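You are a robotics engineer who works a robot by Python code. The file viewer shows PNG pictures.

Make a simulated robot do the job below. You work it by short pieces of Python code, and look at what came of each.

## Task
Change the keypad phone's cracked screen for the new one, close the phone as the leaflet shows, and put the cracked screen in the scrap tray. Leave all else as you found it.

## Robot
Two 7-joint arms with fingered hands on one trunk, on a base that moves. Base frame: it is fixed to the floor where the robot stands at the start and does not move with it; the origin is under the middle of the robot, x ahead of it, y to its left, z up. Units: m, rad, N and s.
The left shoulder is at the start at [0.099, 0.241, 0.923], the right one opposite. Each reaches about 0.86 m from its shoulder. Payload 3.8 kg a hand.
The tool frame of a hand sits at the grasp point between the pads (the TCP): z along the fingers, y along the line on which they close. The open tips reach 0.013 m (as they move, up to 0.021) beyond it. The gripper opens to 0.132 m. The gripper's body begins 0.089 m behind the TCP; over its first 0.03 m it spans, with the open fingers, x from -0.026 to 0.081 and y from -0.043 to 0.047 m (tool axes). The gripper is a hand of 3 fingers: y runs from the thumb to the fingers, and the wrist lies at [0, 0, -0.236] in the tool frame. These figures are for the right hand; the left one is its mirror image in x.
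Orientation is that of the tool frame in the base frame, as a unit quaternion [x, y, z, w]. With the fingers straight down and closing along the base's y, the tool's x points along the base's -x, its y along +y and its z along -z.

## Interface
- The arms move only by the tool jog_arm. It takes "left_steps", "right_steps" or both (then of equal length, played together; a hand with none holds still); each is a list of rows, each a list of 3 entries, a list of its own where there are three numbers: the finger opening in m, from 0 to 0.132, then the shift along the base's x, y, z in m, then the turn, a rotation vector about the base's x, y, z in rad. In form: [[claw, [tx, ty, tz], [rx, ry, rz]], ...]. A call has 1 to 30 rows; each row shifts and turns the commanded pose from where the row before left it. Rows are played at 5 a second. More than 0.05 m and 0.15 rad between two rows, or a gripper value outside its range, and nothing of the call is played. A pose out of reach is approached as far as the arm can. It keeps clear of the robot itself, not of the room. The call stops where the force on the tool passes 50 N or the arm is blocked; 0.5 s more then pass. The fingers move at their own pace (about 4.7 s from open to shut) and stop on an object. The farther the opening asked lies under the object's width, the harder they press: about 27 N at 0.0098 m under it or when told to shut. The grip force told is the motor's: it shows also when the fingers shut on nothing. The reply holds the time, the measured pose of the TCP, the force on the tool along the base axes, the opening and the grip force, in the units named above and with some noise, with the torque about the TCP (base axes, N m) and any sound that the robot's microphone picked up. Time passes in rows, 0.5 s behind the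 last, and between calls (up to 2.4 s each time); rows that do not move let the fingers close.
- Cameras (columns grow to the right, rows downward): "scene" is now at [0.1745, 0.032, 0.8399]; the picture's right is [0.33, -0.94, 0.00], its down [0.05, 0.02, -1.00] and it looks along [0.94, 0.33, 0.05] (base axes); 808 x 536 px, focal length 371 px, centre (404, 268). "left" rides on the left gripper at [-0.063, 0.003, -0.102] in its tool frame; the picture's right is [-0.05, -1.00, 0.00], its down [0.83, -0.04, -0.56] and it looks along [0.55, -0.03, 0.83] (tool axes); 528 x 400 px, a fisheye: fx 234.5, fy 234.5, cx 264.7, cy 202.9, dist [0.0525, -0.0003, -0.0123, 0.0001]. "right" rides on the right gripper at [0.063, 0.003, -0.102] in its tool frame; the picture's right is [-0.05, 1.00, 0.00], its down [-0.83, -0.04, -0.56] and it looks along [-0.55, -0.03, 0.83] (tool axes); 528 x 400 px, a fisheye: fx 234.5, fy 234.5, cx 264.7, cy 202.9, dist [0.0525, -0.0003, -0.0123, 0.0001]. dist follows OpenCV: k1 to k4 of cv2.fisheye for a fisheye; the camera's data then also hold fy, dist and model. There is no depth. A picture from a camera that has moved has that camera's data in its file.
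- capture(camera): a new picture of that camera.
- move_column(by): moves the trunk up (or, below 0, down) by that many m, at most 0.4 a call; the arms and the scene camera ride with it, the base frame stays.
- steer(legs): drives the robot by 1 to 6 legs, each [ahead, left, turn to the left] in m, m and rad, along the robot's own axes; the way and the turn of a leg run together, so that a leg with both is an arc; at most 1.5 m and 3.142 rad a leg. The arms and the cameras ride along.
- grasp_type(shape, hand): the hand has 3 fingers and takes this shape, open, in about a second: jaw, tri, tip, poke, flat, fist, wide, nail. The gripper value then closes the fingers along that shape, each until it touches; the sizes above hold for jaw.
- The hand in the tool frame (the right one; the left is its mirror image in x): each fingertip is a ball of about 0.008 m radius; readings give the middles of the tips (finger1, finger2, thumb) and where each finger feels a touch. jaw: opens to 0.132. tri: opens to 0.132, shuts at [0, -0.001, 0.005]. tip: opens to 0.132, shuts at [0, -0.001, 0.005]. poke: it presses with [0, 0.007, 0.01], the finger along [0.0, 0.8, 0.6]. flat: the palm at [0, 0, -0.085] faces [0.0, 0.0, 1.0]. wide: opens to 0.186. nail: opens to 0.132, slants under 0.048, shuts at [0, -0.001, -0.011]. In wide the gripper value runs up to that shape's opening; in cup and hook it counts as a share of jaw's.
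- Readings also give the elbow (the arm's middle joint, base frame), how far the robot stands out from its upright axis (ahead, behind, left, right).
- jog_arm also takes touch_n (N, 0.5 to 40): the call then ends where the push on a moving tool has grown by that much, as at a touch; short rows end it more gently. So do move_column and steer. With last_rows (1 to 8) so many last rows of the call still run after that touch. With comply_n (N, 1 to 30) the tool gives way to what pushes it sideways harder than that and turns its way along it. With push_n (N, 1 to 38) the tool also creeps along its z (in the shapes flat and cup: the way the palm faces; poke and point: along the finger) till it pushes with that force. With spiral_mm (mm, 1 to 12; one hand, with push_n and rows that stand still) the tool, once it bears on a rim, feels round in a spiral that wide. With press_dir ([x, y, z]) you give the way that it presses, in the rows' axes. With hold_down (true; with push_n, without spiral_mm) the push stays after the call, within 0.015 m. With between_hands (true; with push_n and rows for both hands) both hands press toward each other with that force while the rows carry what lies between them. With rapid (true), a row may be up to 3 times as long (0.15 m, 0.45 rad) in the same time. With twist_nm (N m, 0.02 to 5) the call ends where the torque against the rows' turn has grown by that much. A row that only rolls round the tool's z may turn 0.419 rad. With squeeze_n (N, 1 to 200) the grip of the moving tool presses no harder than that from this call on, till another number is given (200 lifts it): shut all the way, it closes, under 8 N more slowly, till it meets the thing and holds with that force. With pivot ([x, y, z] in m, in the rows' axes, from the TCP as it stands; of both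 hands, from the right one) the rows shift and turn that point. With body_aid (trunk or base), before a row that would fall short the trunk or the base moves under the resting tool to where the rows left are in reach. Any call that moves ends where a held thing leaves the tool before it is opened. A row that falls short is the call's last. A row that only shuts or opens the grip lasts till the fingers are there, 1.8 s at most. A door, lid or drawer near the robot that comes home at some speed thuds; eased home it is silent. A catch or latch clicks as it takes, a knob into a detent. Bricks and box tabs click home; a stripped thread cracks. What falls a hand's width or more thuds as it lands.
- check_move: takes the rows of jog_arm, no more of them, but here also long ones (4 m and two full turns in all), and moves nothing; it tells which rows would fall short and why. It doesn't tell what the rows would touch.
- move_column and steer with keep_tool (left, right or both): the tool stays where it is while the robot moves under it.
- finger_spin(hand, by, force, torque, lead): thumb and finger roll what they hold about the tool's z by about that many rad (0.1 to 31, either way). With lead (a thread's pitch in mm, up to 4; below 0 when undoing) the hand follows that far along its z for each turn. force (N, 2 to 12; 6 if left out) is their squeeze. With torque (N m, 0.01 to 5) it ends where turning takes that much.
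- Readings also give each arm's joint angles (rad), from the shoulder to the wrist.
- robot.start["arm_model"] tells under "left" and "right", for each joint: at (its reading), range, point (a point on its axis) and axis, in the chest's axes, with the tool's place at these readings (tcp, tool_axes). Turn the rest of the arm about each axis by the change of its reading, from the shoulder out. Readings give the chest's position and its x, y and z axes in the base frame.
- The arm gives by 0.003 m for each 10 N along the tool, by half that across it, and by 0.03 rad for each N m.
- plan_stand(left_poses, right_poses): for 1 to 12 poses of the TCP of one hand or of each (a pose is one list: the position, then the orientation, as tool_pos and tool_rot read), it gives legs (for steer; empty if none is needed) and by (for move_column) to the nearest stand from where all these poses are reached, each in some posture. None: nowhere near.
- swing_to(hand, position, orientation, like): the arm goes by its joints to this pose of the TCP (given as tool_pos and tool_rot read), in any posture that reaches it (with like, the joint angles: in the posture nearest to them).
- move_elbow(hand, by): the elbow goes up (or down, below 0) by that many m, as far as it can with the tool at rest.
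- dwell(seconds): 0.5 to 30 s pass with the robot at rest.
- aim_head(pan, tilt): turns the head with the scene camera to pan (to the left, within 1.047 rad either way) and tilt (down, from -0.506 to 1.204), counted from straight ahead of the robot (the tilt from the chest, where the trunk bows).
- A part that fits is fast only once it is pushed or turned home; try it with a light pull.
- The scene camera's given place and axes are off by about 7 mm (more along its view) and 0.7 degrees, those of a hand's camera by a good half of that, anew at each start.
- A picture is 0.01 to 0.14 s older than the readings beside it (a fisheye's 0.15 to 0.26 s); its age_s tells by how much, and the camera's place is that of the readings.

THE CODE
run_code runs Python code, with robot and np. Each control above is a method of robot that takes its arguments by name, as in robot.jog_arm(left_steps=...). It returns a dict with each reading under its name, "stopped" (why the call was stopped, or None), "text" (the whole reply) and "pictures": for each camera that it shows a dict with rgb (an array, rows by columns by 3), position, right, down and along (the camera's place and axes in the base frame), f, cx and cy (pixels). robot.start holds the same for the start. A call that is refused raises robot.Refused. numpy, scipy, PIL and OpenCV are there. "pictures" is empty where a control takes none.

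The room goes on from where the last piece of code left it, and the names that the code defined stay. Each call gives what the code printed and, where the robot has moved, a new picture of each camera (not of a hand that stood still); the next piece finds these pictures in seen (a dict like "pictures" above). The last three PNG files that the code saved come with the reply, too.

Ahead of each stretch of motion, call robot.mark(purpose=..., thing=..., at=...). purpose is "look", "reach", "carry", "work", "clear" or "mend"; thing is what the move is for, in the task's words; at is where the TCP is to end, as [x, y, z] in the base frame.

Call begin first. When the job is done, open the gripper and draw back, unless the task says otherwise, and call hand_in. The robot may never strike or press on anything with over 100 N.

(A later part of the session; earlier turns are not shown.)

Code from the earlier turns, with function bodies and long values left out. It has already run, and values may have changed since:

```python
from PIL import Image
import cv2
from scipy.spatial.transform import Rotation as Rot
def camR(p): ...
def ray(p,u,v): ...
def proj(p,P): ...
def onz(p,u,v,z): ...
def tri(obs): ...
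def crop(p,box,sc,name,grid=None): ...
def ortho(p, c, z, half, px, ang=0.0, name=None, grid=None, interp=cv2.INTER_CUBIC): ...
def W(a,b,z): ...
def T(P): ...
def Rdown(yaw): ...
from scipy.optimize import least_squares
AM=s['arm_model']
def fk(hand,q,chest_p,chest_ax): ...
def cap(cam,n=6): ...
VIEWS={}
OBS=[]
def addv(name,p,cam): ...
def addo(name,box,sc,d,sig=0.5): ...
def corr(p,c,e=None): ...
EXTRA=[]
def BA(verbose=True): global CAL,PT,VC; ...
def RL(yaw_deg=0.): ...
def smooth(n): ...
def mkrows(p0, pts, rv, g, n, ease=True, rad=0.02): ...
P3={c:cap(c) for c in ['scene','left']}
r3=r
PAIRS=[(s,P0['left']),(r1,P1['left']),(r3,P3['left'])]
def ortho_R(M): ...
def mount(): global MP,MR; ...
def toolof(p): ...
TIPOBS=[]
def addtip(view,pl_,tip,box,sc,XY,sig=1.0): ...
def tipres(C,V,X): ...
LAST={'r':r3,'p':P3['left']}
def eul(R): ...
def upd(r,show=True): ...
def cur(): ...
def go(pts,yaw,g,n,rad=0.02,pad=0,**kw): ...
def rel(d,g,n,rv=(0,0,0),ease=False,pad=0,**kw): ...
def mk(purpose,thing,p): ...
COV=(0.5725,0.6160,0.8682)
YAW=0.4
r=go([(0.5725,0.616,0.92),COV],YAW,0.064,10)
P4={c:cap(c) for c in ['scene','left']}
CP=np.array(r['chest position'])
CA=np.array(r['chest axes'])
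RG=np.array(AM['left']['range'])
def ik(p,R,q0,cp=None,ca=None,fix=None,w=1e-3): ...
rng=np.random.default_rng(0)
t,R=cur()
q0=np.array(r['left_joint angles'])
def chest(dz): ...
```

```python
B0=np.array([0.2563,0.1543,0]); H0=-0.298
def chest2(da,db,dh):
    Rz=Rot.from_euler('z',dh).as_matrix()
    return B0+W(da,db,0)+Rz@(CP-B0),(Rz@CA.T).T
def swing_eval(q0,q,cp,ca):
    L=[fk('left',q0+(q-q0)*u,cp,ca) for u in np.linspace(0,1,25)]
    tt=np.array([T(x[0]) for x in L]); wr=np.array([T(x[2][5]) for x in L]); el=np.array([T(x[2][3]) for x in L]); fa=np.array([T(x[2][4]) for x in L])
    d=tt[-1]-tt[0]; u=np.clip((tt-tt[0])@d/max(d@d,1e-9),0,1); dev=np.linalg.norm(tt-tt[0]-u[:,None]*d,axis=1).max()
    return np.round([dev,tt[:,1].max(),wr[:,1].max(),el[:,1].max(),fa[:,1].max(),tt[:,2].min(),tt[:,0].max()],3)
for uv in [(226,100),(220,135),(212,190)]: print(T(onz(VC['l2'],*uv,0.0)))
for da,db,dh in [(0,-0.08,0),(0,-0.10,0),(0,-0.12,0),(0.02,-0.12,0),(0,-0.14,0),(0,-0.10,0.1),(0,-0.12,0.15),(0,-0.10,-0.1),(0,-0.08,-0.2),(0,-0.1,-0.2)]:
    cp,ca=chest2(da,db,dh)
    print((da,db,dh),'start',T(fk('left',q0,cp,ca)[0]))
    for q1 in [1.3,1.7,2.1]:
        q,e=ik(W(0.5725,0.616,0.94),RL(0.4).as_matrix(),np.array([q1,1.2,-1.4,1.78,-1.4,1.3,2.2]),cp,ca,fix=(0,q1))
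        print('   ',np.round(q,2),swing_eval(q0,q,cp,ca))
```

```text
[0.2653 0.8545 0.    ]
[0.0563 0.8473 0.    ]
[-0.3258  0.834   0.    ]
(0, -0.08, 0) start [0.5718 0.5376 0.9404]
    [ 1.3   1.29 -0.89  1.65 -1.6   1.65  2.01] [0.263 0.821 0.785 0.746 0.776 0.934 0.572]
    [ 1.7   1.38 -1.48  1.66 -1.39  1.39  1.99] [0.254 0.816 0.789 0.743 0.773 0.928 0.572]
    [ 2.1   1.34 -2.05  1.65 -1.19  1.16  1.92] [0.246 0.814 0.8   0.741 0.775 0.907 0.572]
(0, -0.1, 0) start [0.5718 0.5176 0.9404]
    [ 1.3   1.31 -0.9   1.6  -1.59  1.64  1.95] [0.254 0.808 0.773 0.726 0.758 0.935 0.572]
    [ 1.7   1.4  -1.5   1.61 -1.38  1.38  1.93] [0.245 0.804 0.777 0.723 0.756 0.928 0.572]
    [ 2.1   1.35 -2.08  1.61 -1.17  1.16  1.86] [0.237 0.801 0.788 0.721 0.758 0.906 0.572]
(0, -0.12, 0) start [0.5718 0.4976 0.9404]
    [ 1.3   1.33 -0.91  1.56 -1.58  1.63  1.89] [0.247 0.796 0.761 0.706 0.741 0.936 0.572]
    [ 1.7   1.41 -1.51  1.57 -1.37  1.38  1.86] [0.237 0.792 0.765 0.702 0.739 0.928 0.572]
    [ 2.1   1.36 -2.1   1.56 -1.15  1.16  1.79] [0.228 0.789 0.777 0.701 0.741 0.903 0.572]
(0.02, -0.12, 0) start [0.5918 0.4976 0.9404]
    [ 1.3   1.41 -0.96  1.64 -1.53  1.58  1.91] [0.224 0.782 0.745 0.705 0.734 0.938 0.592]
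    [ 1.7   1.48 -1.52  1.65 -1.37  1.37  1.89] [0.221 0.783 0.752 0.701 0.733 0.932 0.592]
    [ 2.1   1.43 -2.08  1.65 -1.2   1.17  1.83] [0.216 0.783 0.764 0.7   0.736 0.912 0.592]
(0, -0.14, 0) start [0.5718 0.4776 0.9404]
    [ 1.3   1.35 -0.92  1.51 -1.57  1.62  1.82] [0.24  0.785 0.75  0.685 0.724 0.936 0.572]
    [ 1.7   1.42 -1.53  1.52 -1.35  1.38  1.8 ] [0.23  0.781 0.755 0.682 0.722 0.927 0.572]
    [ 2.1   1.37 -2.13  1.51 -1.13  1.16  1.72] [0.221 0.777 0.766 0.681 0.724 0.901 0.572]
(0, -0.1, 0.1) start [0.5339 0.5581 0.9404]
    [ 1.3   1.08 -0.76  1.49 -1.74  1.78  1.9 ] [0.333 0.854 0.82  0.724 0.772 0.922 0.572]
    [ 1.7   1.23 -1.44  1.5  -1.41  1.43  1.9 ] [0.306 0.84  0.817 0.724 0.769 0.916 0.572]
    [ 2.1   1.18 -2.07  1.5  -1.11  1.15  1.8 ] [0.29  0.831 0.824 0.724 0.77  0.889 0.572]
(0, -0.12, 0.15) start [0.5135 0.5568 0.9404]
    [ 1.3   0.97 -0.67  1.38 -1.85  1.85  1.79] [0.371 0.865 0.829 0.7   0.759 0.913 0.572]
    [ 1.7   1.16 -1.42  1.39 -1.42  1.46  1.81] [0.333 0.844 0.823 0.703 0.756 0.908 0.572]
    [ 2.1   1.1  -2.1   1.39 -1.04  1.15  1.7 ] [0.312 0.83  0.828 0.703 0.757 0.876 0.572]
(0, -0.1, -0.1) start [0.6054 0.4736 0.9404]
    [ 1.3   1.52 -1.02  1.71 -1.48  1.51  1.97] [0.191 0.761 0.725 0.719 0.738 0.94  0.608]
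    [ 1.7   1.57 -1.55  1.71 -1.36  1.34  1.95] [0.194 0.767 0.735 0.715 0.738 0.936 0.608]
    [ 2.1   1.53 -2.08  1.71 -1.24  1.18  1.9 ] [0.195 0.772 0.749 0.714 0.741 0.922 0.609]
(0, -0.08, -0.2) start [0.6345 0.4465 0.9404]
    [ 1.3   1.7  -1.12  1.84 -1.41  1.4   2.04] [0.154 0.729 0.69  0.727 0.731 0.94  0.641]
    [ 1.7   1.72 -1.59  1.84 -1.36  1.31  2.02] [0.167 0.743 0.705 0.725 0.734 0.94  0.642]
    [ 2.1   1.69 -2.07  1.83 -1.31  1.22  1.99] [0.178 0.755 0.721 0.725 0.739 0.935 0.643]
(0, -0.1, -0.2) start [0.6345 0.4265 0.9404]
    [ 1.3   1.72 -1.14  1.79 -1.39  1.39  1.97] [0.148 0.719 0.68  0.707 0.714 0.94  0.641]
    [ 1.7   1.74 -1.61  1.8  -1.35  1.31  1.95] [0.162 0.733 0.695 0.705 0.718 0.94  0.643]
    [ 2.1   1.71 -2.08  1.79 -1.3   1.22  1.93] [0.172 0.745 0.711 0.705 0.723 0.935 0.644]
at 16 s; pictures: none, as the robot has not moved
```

```python
for da,db,dh in [(0.015,-0.055,-0.21),(0.0,-0.055,-0.21)]:
    cp,ca=chest2(da,db,dh)
    print((da,db,dh),'start',T(fk('left',q0,cp,ca)[0]))
    qk,e=ik(t,RL(0.4).as_matrix(),q0,cp,ca); print('keep',qk,e)
    for q1 in [1.3,1.7,2.1]:
        q,e=ik(W(0.5725,0.616,0.925),RL(0.4).as_matrix(),np.array([q1,1.2,-1.4,1.78,-1.4,1.3,2.2]),cp,ca,fix=(0,q1))
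        print('   ',np.round(q,2),swing_eval(q0,q,cp,ca),swing_eval(qk,q,cp,ca))
    for p in [COV,(0.53,0.47,0.825),(0.65,0.405,0.83),(0.52,0.39,0.825),(0.52,0.77,0.83)]:
        q,e=ik(W(*p),RL(0).as_matrix(),np.array([1.6,1.6,-1.5,1.8,-1.4,1.2,2.1]),cp,ca); print('  ',p,np.round(q,2),round(e,4),T(fk('left',q,cp,ca)[2][3]))
for uv in [(250,40),(232,187)]: print('basket',T(onz(VC['r2'],*uv,0.89)))
```

```text
(0.015, -0.055, -0.21) start [0.6522 0.4666 0.9404]
keep [-1.1519  2.1098  1.2396  1.8118 -1.3096  1.2589  2.063 ] 2.787838628155707e-06
    [ 1.3   1.72 -1.16  1.95 -1.43  1.35  2.13] [0.163 0.737 0.694 0.751 0.747 0.925 0.657] [0.082 0.694 0.68  0.754 0.747 0.924 0.573]
    [ 1.7   1.74 -1.63  1.96 -1.4   1.26  2.12] [0.179 0.753 0.709 0.749 0.751 0.925 0.659] [0.083 0.697 0.685 0.752 0.747 0.92  0.573]
    [ 2.1   1.71 -2.09  1.95 -1.36  1.17  2.1 ] [0.191 0.766 0.726 0.749 0.756 0.922 0.66 ] [0.084 0.699 0.692 0.752 0.75  0.91  0.573]
   (0.5725, 0.616, 0.8682) [ 1.51  1.67 -1.57  1.94 -1.48  1.15  2.14] 0.0 [0.3278 0.7387 1.225 ]
   (0.53, 0.47, 0.825) [ 1.48  1.41 -1.56  2.22 -1.76  1.16  2.74] 0.0 [0.3982 0.7083 1.1851]
   (0.65, 0.405, 0.83) [ 1.62  1.06 -1.57  1.74 -1.59  1.21  2.6 ] 0.0 [0.481  0.6285 1.1711]
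   (0.52, 0.39, 0.825) [ 1.51  1.18 -1.53  2.24 -1.8   1.25  3.  ] 0.0 [0.4521 0.6635 1.1617]
   (0.52, 0.77, 0.83) [ 1.35  1.84 -1.69  1.68 -1.31  0.95  1.61] 0.0 [0.2726 0.752  1.2333]
(0.0, -0.055, -0.21) start [0.6372 0.4666 0.9404]
keep [-1.1519  2.1536  1.2334  1.7498 -1.2896  1.2557  2.0396] 2.2795717361369133e-06
    [ 1.3   1.68 -1.14  1.89 -1.44  1.37  2.12] [0.169 0.744 0.703 0.752 0.751 0.925 0.643] [0.102 0.712 0.696 0.755 0.753 0.924 0.573]
    [ 1.7   1.69 -1.62  1.9  -1.39  1.27  2.11] [0.182 0.757 0.717 0.75  0.754 0.925 0.645] [0.103 0.714 0.701 0.753 0.753 0.918 0.573]
    [ 2.1   1.66 -2.1   1.89 -1.33  1.16  2.08] [0.191 0.769 0.734 0.749 0.76  0.92  0.646] [0.103 0.715 0.709 0.753 0.756 0.907 0.573]
   (0.5725, 0.616, 0.8682) [ 1.52  1.64 -1.57  1.88 -1.47  1.16  2.12] 0.0 [0.3242 0.735  1.2212]
   (0.53, 0.47, 0.825) [ 1.49  1.38 -1.56  2.16 -1.73  1.16  2.71] 0.0 [0.3898 0.7037 1.1844]
   (0.65, 0.405, 0.83) [ 1.63  1.03 -1.57  1.67 -1.56  1.22  2.56] 0.0 [0.4711 0.6212 1.1697]
   (0.52, 0.39, 0.825) [ 1.53  1.17 -1.54  2.19 -1.78  1.24  2.96] 0.0 [0.4407 0.6597 1.1636]
   (0.52, 0.77, 0.83) [ 1.35  1.8  -1.67  1.63 -1.3   0.97  1.61] 0.0 [0.269  0.751  1.2276]
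basket [0.4826 0.3061 0.89  ]
basket [0.7634 0.3077 0.89  ]
at 16 s; pictures: none, as the robot has not moved
```

```python
mk("reach","phone's front cover",(0.571,0.617,0.94))
r=upd(robot.steer(legs=[[-0.003,-0.058,-0.21]],keep_tool='left'))
print(r['text'])
```

```text
time_s: 18.6 | left_finger_gap: 0.0632 | left_gripper_force: 0.2 | left_fingertips: [[-0.0128, 0.0384, 0.0054], [0.0122, 0.0391, 0.0047], [-0.0001, -0.0405, 0.0039]] | left_joint angles: [-1.108, 2.145, 1.182, 1.761, -1.283, 1.239, 2.039]
  stopped: None tool(cam) [569.1 617.2 939.8] read [571.  615.2 941.4] rot [-0.18 -0.41  0.7 ] F [-0.1  0.4 -0.2] Tq [-0.    0.01 -0.01] elbow [0.301 0.718 1.264]
time_s: 18.6
left_tool_pos: [0.7981, 0.2599, 0.9414]
left_tool_rot: [0.969, -0.246, 0.003, 0.002]
left_wrist_force: [0.1, 0.4, -0.2]
left_torque: [0.0, 0.01, -0.01]
left_finger_gap: 0.0632
left_gripper_force: 0.2
left_shape: jaw
left_fingertips: [[-0.0128, 0.0384, 0.0054], [0.0122, 0.0391, 0.0047], [-0.0001, -0.0405, 0.0039]]
left_joint angles: [-1.108, 2.145, 1.182, 1.761, -1.283, 1.239, 2.039]
left_elbow: [0.6123, 0.4808, 1.2641]
right_tool_pos: [0.4295, -0.2039, 1.2009]
right_tool_rot: [0.251, 0.968, 0.0, 0.0]
right_wrist_force: [-0.1, -0.7, 0.8]
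right_torque: [0.0, 0.0, -0.01]
right_finger_gap: 0.1318
right_gripper_force: 0.1
right_shape: jaw
right_fingertips: [[0.0122, 0.0749, 0.0047], [-0.0124, 0.0733, 0.0044], [-0.0009, -0.0753, 0.005]]
right_joint angles: [2.297, 1.318, -1.206, 2.026, 2.292, -1.82, -0.227]
right_elbow: [0.2238, -0.3978, 1.3443]
trunk travel left (down, up): [-0.452, 0.029]
robot x, y, heading: [0.2336, 0.1034, -0.506]
stands out: [0.464, 0.28, 0.593, 0.505]
chest position: [0.2382, 0.0969, 1.1578]
chest axes: [[0.8454, -0.4704, -0.2531], [0.4863, 0.8738, 0.0003], [0.221, -0.1233, 0.9674]]
head pan, tilt: [0.548, 0.422]
at 19 s; pictures: scene, right
```

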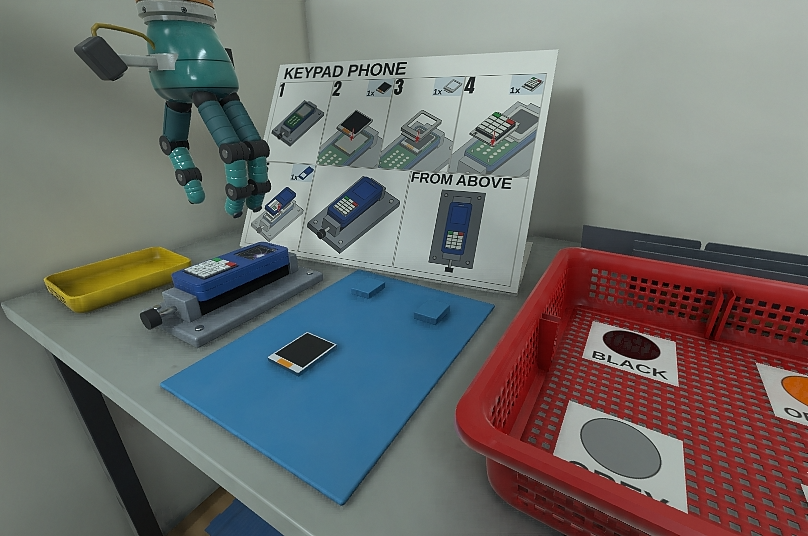

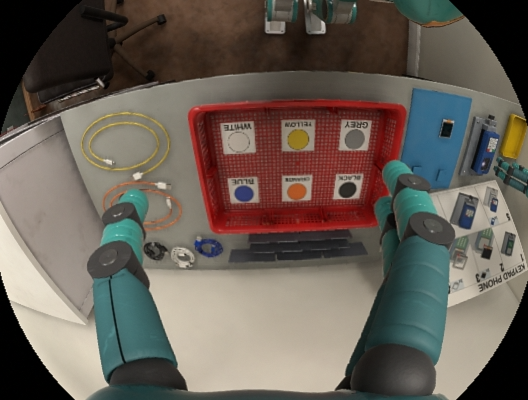

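```python
CP=np.array(r['chest position']); CA=np.array(r['chest axes']); q0=np.array(r['left_joint angles'])
pt=(0.5725,0.616,0.925)
q,e=ik(W(*pt),RL(YAW).as_matrix(),np.array([1.7,1.6,-1.6,1.9,-1.4,1.3,2.1]),fix=(0,1.7))
ev=swing_eval(q0,q,CP,CA); print(q,ev)
assert ev[1]<0.76 and ev[3]<0.77 and ev[5]>0.905
mk("reach","phone's front cover",pt)
r=upd(robot.swing_to(hand='left',position=W(*pt).tolist(),orientation=RL(YAW).as_quat().tolist(),like=q.tolist()))
```

```text
[ 1.7     1.7033 -1.6258  1.9021 -1.3902  1.2641  2.0989] [0.098 0.709 0.697 0.75  0.75  0.919 0.573]
time_s: 24.6 | left_finger_gap: 0.0632 | left_gripper_force: 0.1 | left_fingertips: [[-0.0128, 0.0384, 0.0054], [0.0122, 0.0391, 0.0047], [-0.0001, -0.0405, 0.0039]] | left_joint angles: [1.646, 1.707, -1.559, 1.909, -1.398, 1.278, 2.11]
  stopped: None tool(cam) [570.7 616.2 924.4] read [572.2 615.2 923.9] rot [ 0.04 -0.16  0.69] F [ 0.3 -0.7  0.1] Tq [ 0.02 -0.04 -0.02] elbow [0.307 0.732 1.244]
at 25 s; pictures: scene, left
```

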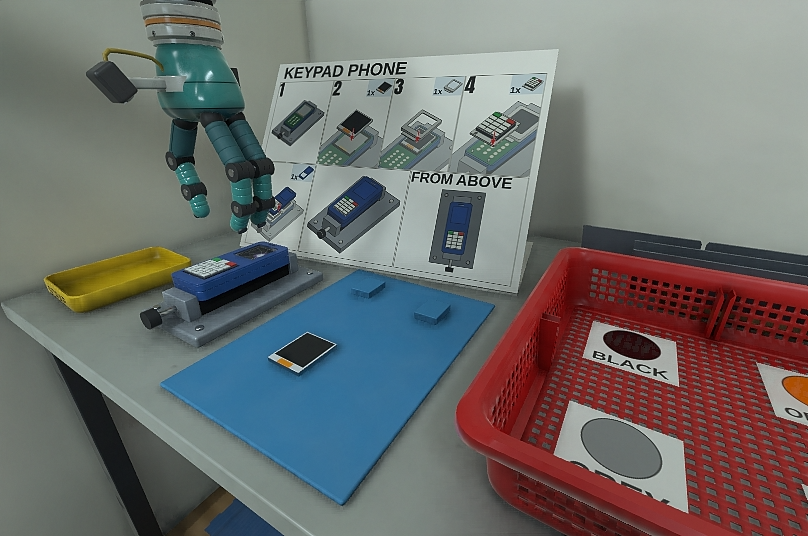

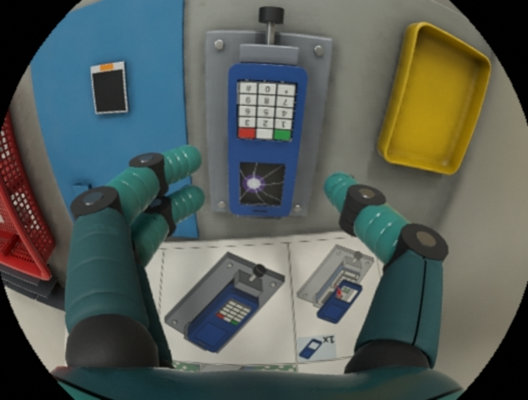

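```python
P5={c:cap(c) for c in ['scene','left']}; r5=r
def mount():
    global MP,MR
    ps=[];Rs=[]
    for rr,p in PAIRS:
        R=Rot.from_quat(rr['left_tool_rot']).as_matrix(); Rs.append(R.T@camR(p))
    M=np.mean(Rs,0)
    psi=np.arctan2(-M[0,0],-M[1,0]); th_=np.arctan2(np.hypot(M[0,2],M[1,2]),M[2,2])
    rt=np.array([-np.sin(psi),-np.cos(psi),0]); al=np.array([np.sin(th_)*np.cos(psi),-np.sin(th_)*np.sin(psi),np.cos(th_)])
    MR=np.stack([rt,np.cross(al,rt),al],1)
    for rr,p in PAIRS:
        R=ortho_R(camR(p))@MR.T; ps.append(R.T@(p['position']-rr['left_tool_pos']))
    MP=np.clip(np.mean(ps,0),[-.0635,.0025,-.1025],[-.0625,.0035,-.1015]); MP[1]=-MP[0]*np.tan(psi)
    return np.round(np.mean(ps,0)*1000,2),np.round(np.std(ps,0)*1000,2),np.degrees([psi,th_]),np.degrees(np.std([Rot.from_matrix(ortho_R(x)@MR.T).as_rotvec() for x in Rs],0))
print(mount(),MP)
def overlay(p,box,sc,name,pts=None):
    crop(p,box,sc,name,10); a=np.array(Image.open(name))
    for k,X in (pts or PT).items():
        u,v=proj(p,X); cv2.drawMarker(a,(int(round((u-box[0]+.5)*sc)),int(round((v-box[1]+.5)*sc))),(255,0,255),cv2.MARKER_CROSS,7,1)
    Image.fromarray(a).save(name)
def CL(p): return corr(p,CAL['left'])
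def CS(p): return corr(p,CAL['scene'])
overlay(CL(P5['left']),(195,20,345,230),7,'a.png')
overlay(CS(P5['scene']),(135,185,345,380),7,'b.png')
overlay(CL(P5['left']),(70,45,150,125),8,'c.png')
```

```text
(array([ -63.59,    2.65, -101.16]), array([1.24, 0.96, 0.78]), array([ 2.9326, 33.7605]), array([0.0655, 0.0445, 0.0714])) [-0.0635  0.0033 -0.1015]
at 25 s; pictures: a.png, b.png, c.png
```

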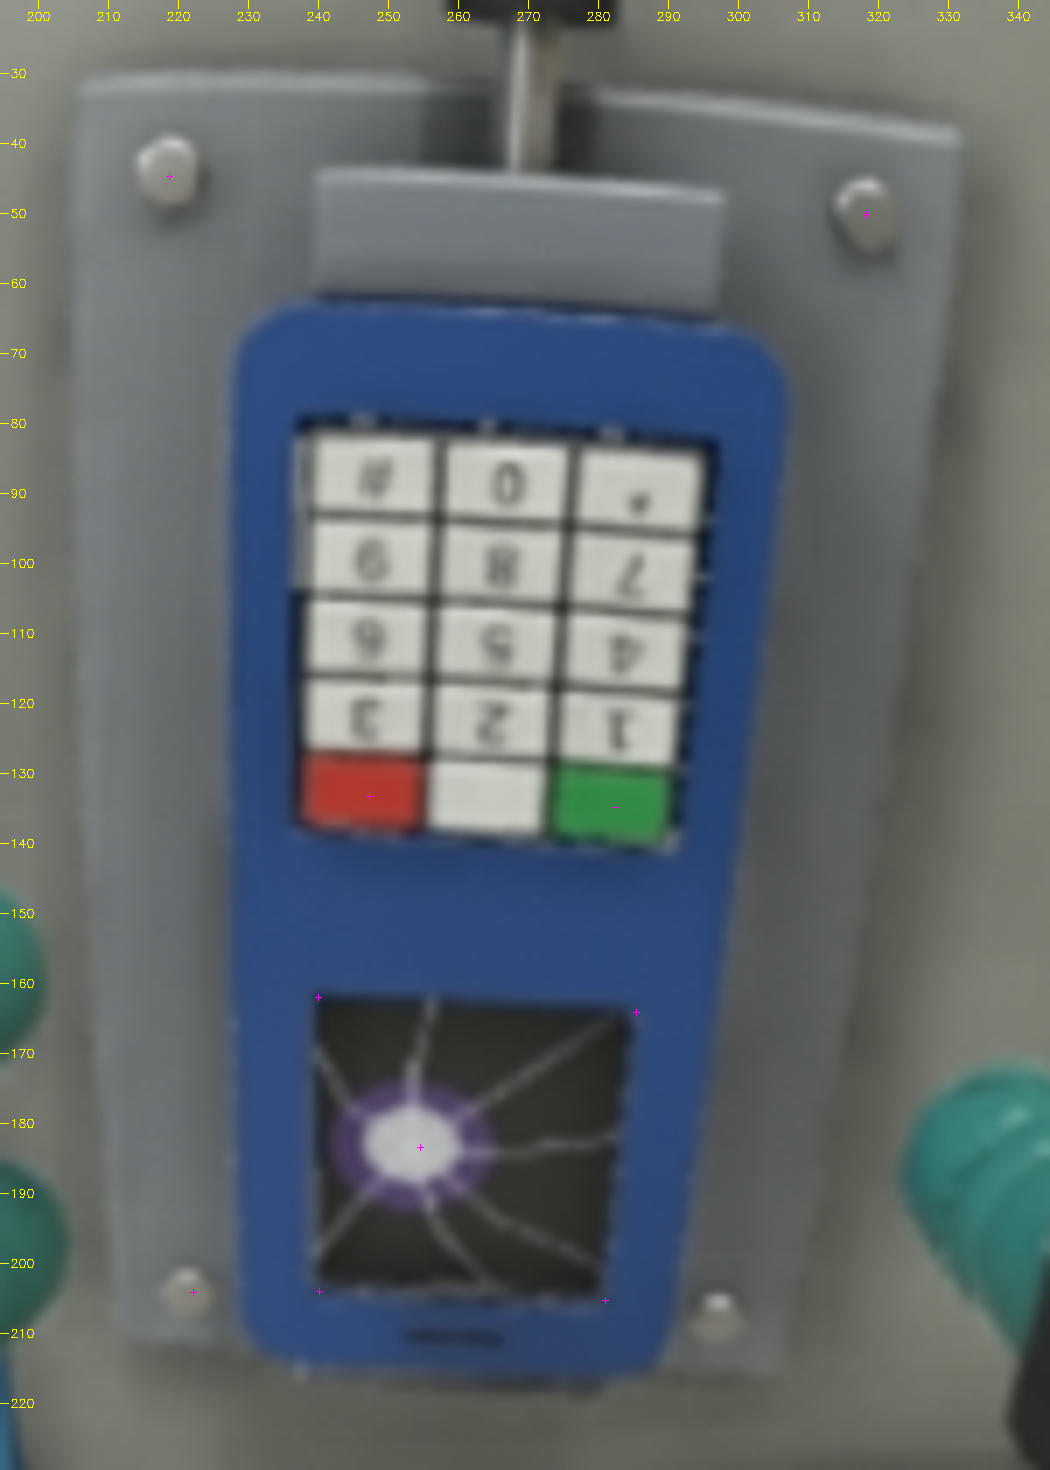

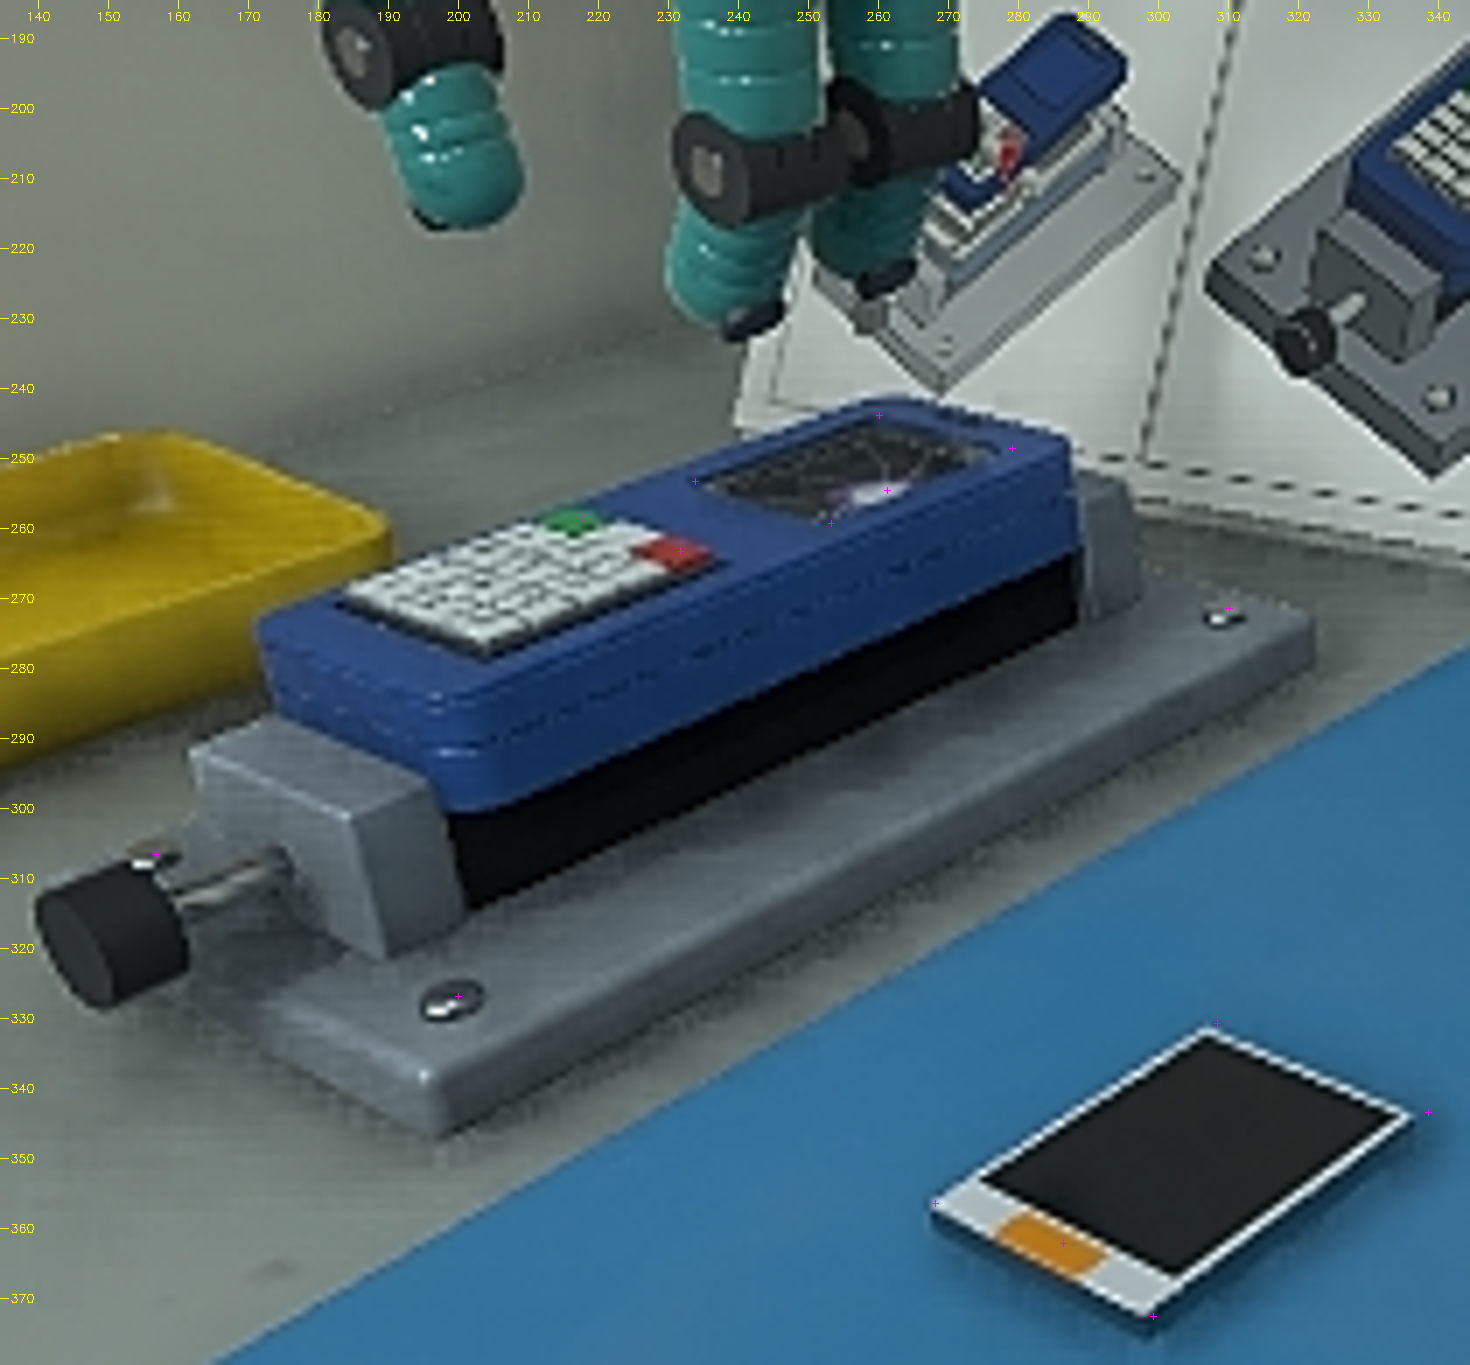

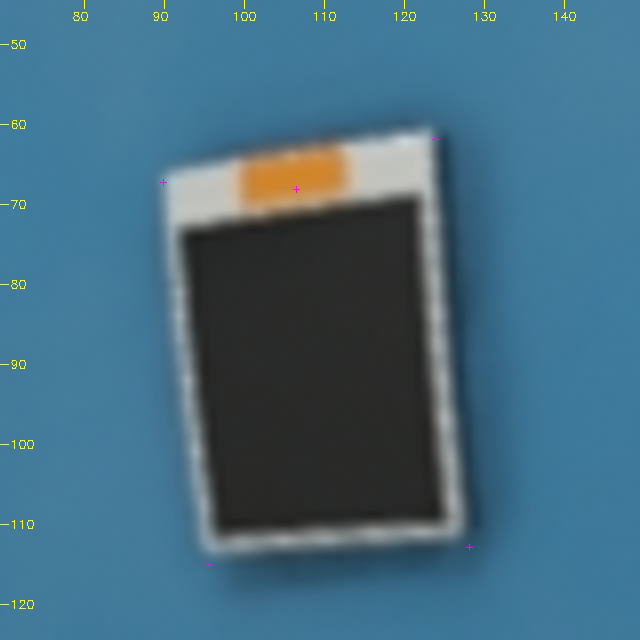

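```python
addv('l5',P5['left'],'left'); addv('s5',P5['scene'],'scene')
addo('l5',(195,20),7,dict(green=(612,803),red=(363,790),crack=(412,1144),scNL=(866,214),scNR=(170,172),scFR=(187,1293),scFL=(716,1319),wNL=(637,1009),wNR=(313,993),wFR=(312,1293),wFL=(603,1308)),0.4)
addo('l5',(70,45),8,dict(nNR=(162,171),nNL=(437,127),nFL=(466,542),nFR=(202,557),orange=(293,178)),0.4)
addo('s5',(135,185),7,dict(green=(575,521),red=(672,553),scNL=(154,856),scNR=(451,999),scFR=(1223,611),wNL=(690,482),wNR=(828,527),wFR=(1008,449),wFL=(872,416),nFL=(1209,1024),nFR=(1416,1116),nNR=(1147,1318),nNL=(927,1205),orange=(1051,1244)),0.4)
f1=[-0.012,0.0395,0.0053];f2=[0.012,0.0395,0.0053];th=[0,-0.0405,0.004]
addtip('s5',P5['left'],th,(135,185),7,(462,174),0.7); addtip('s5',P5['left'],f1,(135,185),7,(724,272),0.7)
BA(); print(tipres(CAL,None,None))
```

```text
rms 0.5324924592395355
{'scene': array([ 0.0002,  0.0038,  0.0051,  0.0014, -0.0064,  0.0013]), 'left': array([ 0.0006,  0.0058,  0.0028,  0.0092, -0.0007,  0.0006]), 'right': array([ 0.002 , -0.0026, -0.0011,  0.0004,  0.0029,  0.0005])}
s2 [ 0.0294  0.1396 -0.0317  0.1275  0.2225  0.242 ]
l2 [-0.0849  0.0209 -0.0482  0.0536  0.1419 -0.6651]
r2 [-0.0257  0.0443 -0.0136  0.1611 -0.0327  0.0716]
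l3 [-0.0444 -0.114   0.1076  0.1899 -0.0372 -1.3711]
s3 [-0. -0. -0. -0. -0. -0.]
l5 [ 0.2221  0.0081 -0.0959 -0.0968  0.3198  2.5883]
s5 [-0.0844 -0.0984  0.0828 -0.0311 -0.3771  0.1928]
green [560.  628.1 870.8] []
red [560.3 604.  870.6] []
crack [602.7 610.3 864.6] []
scNL [499.1 653.6 832.7] [('l2', 0.2, -1.0), ('r2', -0.1, 0.8)]
scNR [499.6 577.5 833. ] [('r2', 0.4, 1.0)]
scFR [645.1 578.4 833.8] []
wNL [583.  632.9 868.3] [('r2', 0.3, 0.9)]
wNR [583.6 599.1 867.6] []
wFR [620.7 599.5 868.5] [('l3', -0.1, 0.9)]
wFL [620.  633.1 868.5] []
nFL [553.9 490.9 828.1] []
nFR [552.9 452.5 828.3] []
nNR [506.3 453.3 828. ] []
nNL [507.1 492.  827.9] []
orange [510.  472.7 828.1] []
mFL [702.9 546.6 822.8] []
mFR [703.9 357.5 823.7] []
r1NL [640.2 509.2 831.6] []
r1NR [641.9 483.9 831.7] []
r1FR [676.4 484.3 831.3] []
r1FL [675.3 509.2 831.8] []
r2NL [631.9 419.6 831.9] []
r2NR [632.9 393.8 831.6] []
r2FR [668.1 393.6 830. ] []
r2FL [666.7 419.  831.3] []
mNL [444.3 544.7 821.5] []
mNR [445.1 354.7 822. ] []
scFL [643.5 653.7 835.9] []
[[-0.4004 -0.249 ]
 [-0.0483  0.3784]
 [-0.3952 -0.6344]
 [-0.3194  0.3688]
 [ 1.4329 -0.4847]
 [ 0.2696 -0.7056]
 [ 0.3392  0.6909]]
at 25 s; pictures: none, as the robot has not moved
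```

```python
COV=(0.5725,0.6158,0.8688)
mk("reach","phone's front cover",COV)
r=go([COV],YAW,0.06,8)
P6={c:cap(c) for c in ['scene','left']}; r6=r
overlay(CS(P6['scene']),(160,220,300,320),10,'a.png')
overlay(CL(P6['left']),(170,20,370,290),5,'b.png')
```

```text
time_s: 26.6 | left_finger_gap: 0.0602 | left_gripper_force: 0.0 | left_fingertips: [[-0.013, 0.0377, 0.0052], [0.0123, 0.0376, 0.0046], [-0.0001, -0.0397, 0.0037]] | left_joint angles: [1.539, 1.646, -1.592, 1.88, -1.461, 1.154, 2.115]
  stopped: None tool(cam) [572.9 616.8 867.9] read [572.2 616.1 869.9] rot [-0.09  0.25  0.16] F [0.2 0.3 0.2] Tq [ 0.02 -0.01 -0.01] elbow [0.324 0.734 1.224]
at 27 s; pictures: scene, left, a.png, b.png
```

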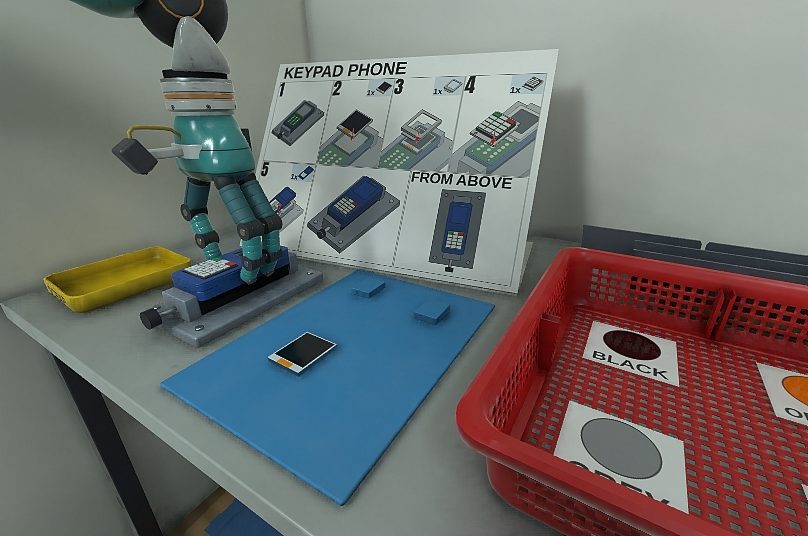

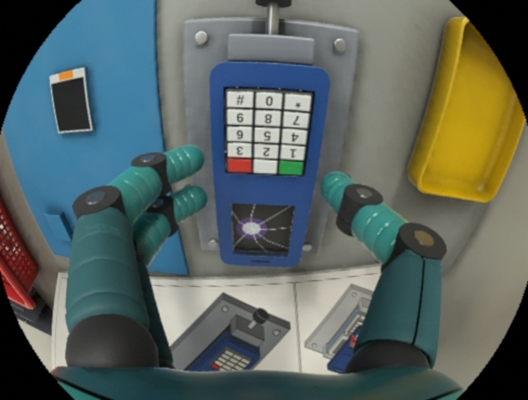

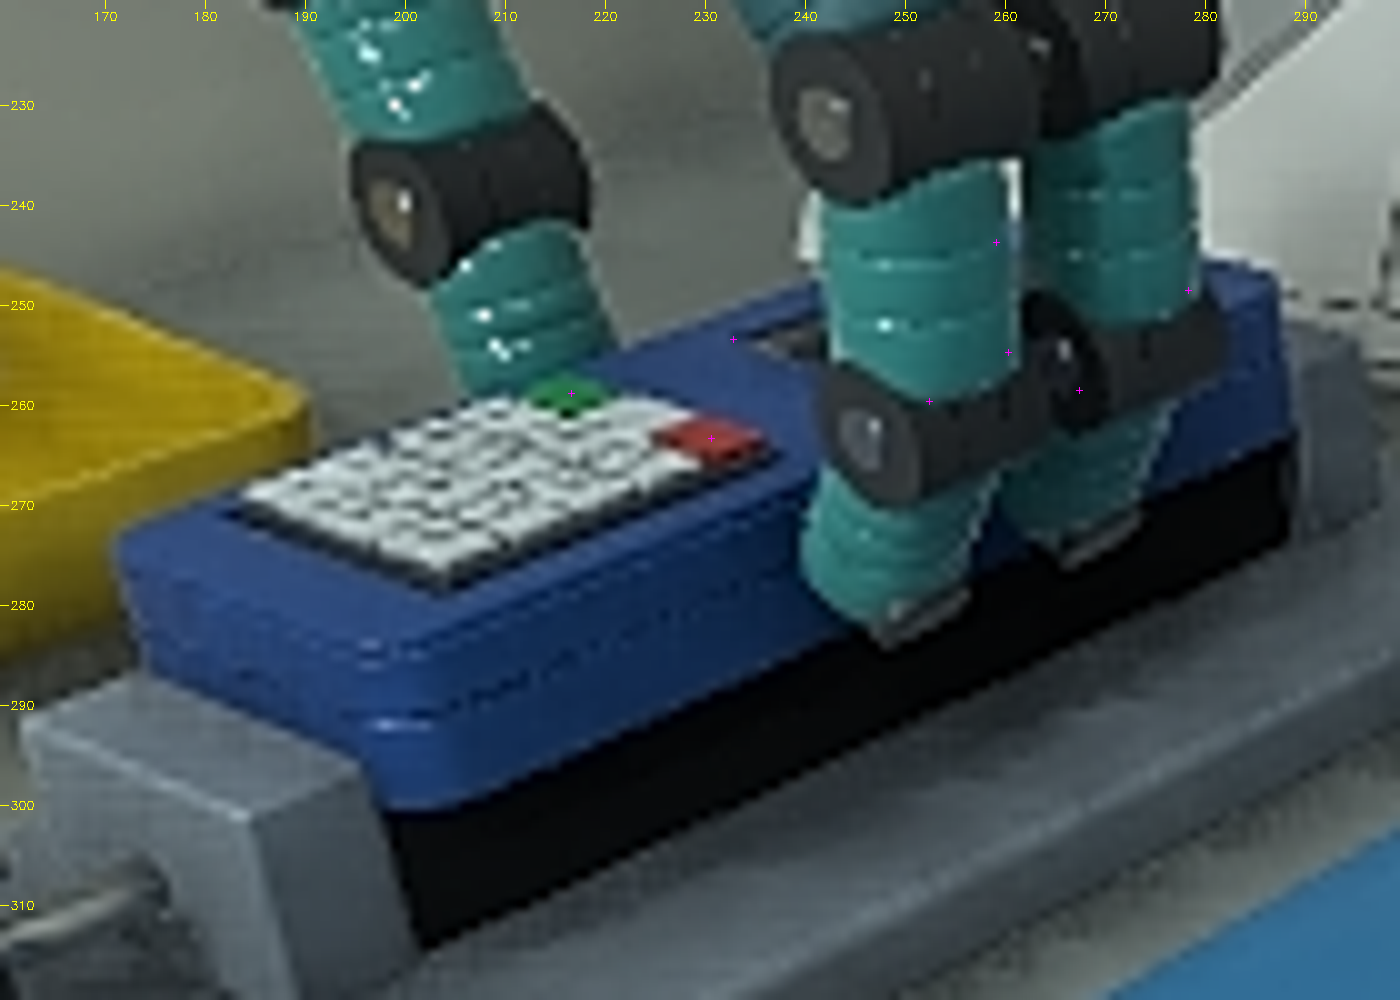

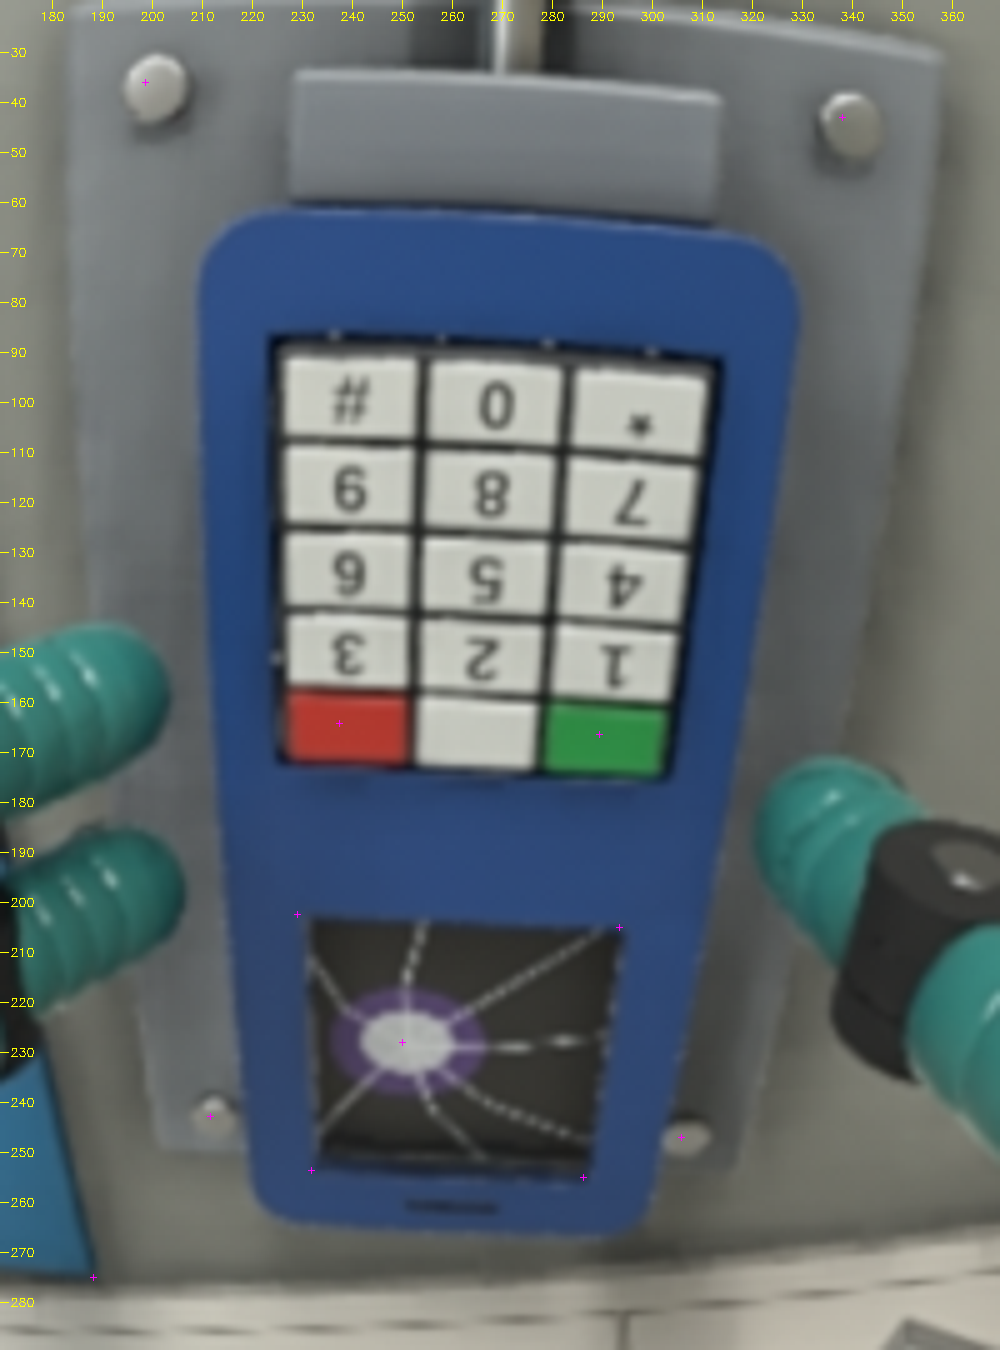

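```python
import inspect
addv('l6',P6['left'],'left'); addv('s6',P6['scene'],'scene')
addo('l6',(170,20),5,dict(green=(605,739),red=(348,728),crack=(407,1042),scNL=(852,126),scNR=(156,89),scFR=(214,1118),scFL=(685,1138),wNL=(629,931),wNR=(306,916),wFR=(316,1173),wFL=(591,1184)),0.4)
addo('s6',(160,220),10,dict(green=(566,395),red=(710,439)),0.3)
f1=[-0.012,0.038,0.005];f2=[0.012,0.038,0.005];th=[0,-0.039,0.004]
addtip('s6',P6['left'],f1,(160,220),10,(882,548),0.7)
addtip('l6',P6['left'],f1,(170,20),5,(96,697),0.8); addtip('l6',P6['left'],f2,(170,20),5,(119,893),0.8); addtip('l6',P6['left'],th,(170,20),5,(829,838),0.8)
def BA(verbose=True):
    global CAL,PT,VC
    cnt={}
    for o in OBS: cnt[o[1]]=cnt.get(o[1],0)+1
    names=[k for k in cnt if cnt[k]>1]; vn=list(VIEWS); cams=['scene','left','right']
    X0=[tri([(VIEWS[o[0]][0],o[2],o[3]) for o in OBS if o[1]==k])[0] for k in names]
    x0=np.concatenate([np.zeros(18+6*len(vn)),np.ravel(X0)])
    byv={v:[o for o in OBS if o[0]==v and o[1] in names] for v in vn}
    def un(x): return {c:x[6*i:6*i+6] for i,c in enumerate(cams)},{v:x[18+6*i:24+6*i] for i,v in enumerate(vn)},dict(zip(names,x[18+6*len(vn):].reshape(-1,3)))
    def f(x):
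        C,E,X=un(x); res=[]
        res.append(C['scene']/[.005,.005,.008,.01,.01,.01])
        for c in cams[1:]: res.append(C[c]/[.003,.003,.004,.006,.006,.006])
        V={}
        for v in vn:
            res.append(E[v]/([.0003]*3+[.0005]*3 if VIEWS[v][1]=='scene' else [.0007]*3+[.003]*3))
            p=corr(VIEWS[v][0],C[VIEWS[v][1]],E[v]); V[v]=p
            if byv[v]: res.append(((proj(p,np.array([X[o[1]] for o in byv[v]]))-np.array([o[2:4] for o in byv[v]]))/np.array([[o[4]] for o in byv[v]])).ravel())
        for g in EXTRA: res.append(np.ravel(g(C,V,X)))
        return np.concatenate(res)
    sol=least_squares(f,x0,loss='soft_l1',f_scale=1.5,x_scale=0.001)
    CAL,E,PT=un(sol.x); VC={v:corr(VIEWS[v][0],CAL[VIEWS[v][1]],E[v]) for v in vn}
    if verbose:
        print('rms',np.sqrt(np.mean(sol.fun**2))); print(CAL)
        for v in vn: print(v,np.round(E[v]*1000,1))
        for k in names: print(k,np.round(T(PT[k])*1000,1),[(o[0],)+tuple(np.round(proj(VC[o[0]],PT[k])-o[2:4],1).tolist()) for o in OBS if o[1]==k and np.abs(proj(VC[o[0]],PT[k])-o[2:4]).max()>0.8])
def toolc(pc,c=None):  # tool pose from a corrected left camera
    c=CAL['left'] if c is None else c
    Rn=camR(pc)@Rot.from_rotvec(c[3:]).as_matrix().T; pos=pc['position']-Rn@c[:3]; R=Rn@MR.T
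    return pos-R@MP,R
def tipres(C,V,X):
    out=[]
    for v,pl_,tip,u,w,sig in TIPOBS:
        t,R=toolc(V['l'+v[1:]],C['left'])
        out.append((proj(V[v],t+R@tip)-[u,w])/sig)
    return np.array(out)
def flat(C,V,X):
    o=[]
    for g,sg in [(['scNL','scNR','scFR','scFL'],.0005),(['wNL','wNR','wFR','wFL'],.0002),(['nFL','nFR','nNR','nNL','orange'],.0002),(['green','red'],.0001),(['mFL','mFR','mNL','mNR'],.0007),(['r1NL','r1NR','r1FR','r1FL','r2NL','r2NR','r2FR','r2FL'],.0004)]:
        z=np.array([X[k][2] for k in g]); o+=list((z-z.mean())/sg)
    return o
EXTRA[:]=[tipres,flat]
print(mount()); BA(); print(tipres(CAL,VC,None).round(1))
t,R=toolc(VC['l6']); print(T(t)*1000,eul(R),[T(t+R@np.array(x))*1000 for x in (f1,f2,th)])
```

```text
(array([ -63.45,    2.67, -100.94]), array([1.19, 0.89, 0.92]), array([ 2.9507, 33.7523]), array([0.0673, 0.046 , 0.0799]))
rms 0.5324377491269832
{'scene': array([ 0.0006,  0.0027,  0.0055, -0.002 , -0.008 ,  0.0033]), 'left': array([ 0.0008,  0.0058,  0.0027,  0.0105,  0.0006, -0.0011]), 'right': array([ 0.0022, -0.0024, -0.0008,  0.0005,  0.0029,  0.0006])}
s2 [-0.   0.2 -0.   0.1  0.   0.1]
l2 [-0.2  0.3 -0.1  1.6  0.8 -1.8]
r2 [-0.1  0.1 -0.   0.7 -0.1  0.3]
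l3 [ 0.2 -0.1  0.1  0.7 -1.1 -2.4]
s3 [ 0.  -0.   0.1  0.  -0.1 -0. ]
l5 [ 0.6  0.1 -0.2  0.2  0.4  2.6]
s5 [-0.1 -0.1  0.  -0.  -0.   0. ]
l6 [-0.2 -0.3  0.2 -0.8  3.9  1.3]
s6 [ 0.  -0.1 -0.1 -0.1  0.1 -0.1]
green [560.  628.6 870.5] []
red [560.3 604.5 870.5] []
crack [602.7 610.8 863.9] []
scNL [499.  654.1 832.8] [('l2', 0.2, -1.0)]
scNR [499.7 578.  833. ] [('r2', 0.4, 1.0)]
scFR [645.3 579.  833.1] []
wNL [583.1 633.7 867.8] [('r2', 0.3, 0.9)]
wNR [583.4 599.7 867.6] []
wFR [621.  600.  867.8] [('l3', -0.1, 1.0)]
wFL [620.5 634.  867.8] []
nFL [554.  491.4 827.9] []
nFR [553.1 453.  827.9] []
nNR [506.5 453.9 827.9] []
nNL [507.2 492.5 827.9] []
orange [510.1 473.2 827.9] []
mFL [703.2 547.3 822. ] []
mFR [704.7 358.  822.4] []
r1NL [640.7 509.9 830.8] []
r1NR [642.5 484.6 830.8] []
r1FR [676.4 484.8 830.7] []
r1FL [675.8 509.9 830.8] []
r2NL [632.8 420.2 830.8] []
r2NR [633.5 394.3 830.8] []
r2FR [666.4 393.9 830.6] [('l2', 0.0, 0.8)]
r2FL [666.8 419.5 830.7] []
mNL [444.3 545.1 821.9] []
mNR [445.3 355.3 822.1] []
scFL [645.1 655.  833. ] []
[[-0.  -0.8]
 [ 0.1  0.2]
 [-0.9 -0.4]
 [-0.9  0.6]
 [ 1.  -0.1]
 [ 0.3 -0.5]
 [ 0.5  0.9]
 [ 0.1  0.8]
 [ 0.3 -0.8]
 [ 0.3  0.4]
 [ 1.  -0.3]]
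[572.5507 616.1928 867.9852] [-0.2351  0.4132  0.2138] [array([560.6574, 578.1282, 863.2274]), array([584.6566, 578.2174, 863.0541]), array([572.3758, 655.1758, 863.8258])]
at 27 s; pictures: none, as the robot has not moved
```

```python
mk("work","phone's front cover",COV)
r=rel((0,0.0002,0.0003),0.038,2,pad=5,squeeze_n=20)
P7={c:cap(c) for c in ['scene','left']}; r7=r
crop(P7['left'],(170,20,370,290),5,'b.png',10)
```

```text
time_s: 28.7 | left_mean force: [0.79, 1.27, 0.03] | left_finger_gap: 0.0462 | left_gripper_force: 20.0 | left_fingertips: [[-0.0127, 0.0317, 0.0048], [0.0116, 0.0312, 0.0049], [0.0002, -0.0306, 0.0046]] | left_touch: [[-0.0122, 0.0262, 0.0056], [0.0108, 0.0246, 0.0047], [-0.0001, -0.0256, 0.0038]] | left_joint angles: [1.539, 1.646, -1.592, 1.88, -1.461, 1.154, 2.115]
  stopped: None tool(cam) [573.  617.3 867.8] read [572.3 616.5 869.7] rot [-0.08  0.19  0.16] F [-0.1  0.6 -0.2] Tq [-0.01 -0.02 -0.01] elbow [0.324 0.734 1.224]
at 29 s; pictures: scene, left, b.png
```

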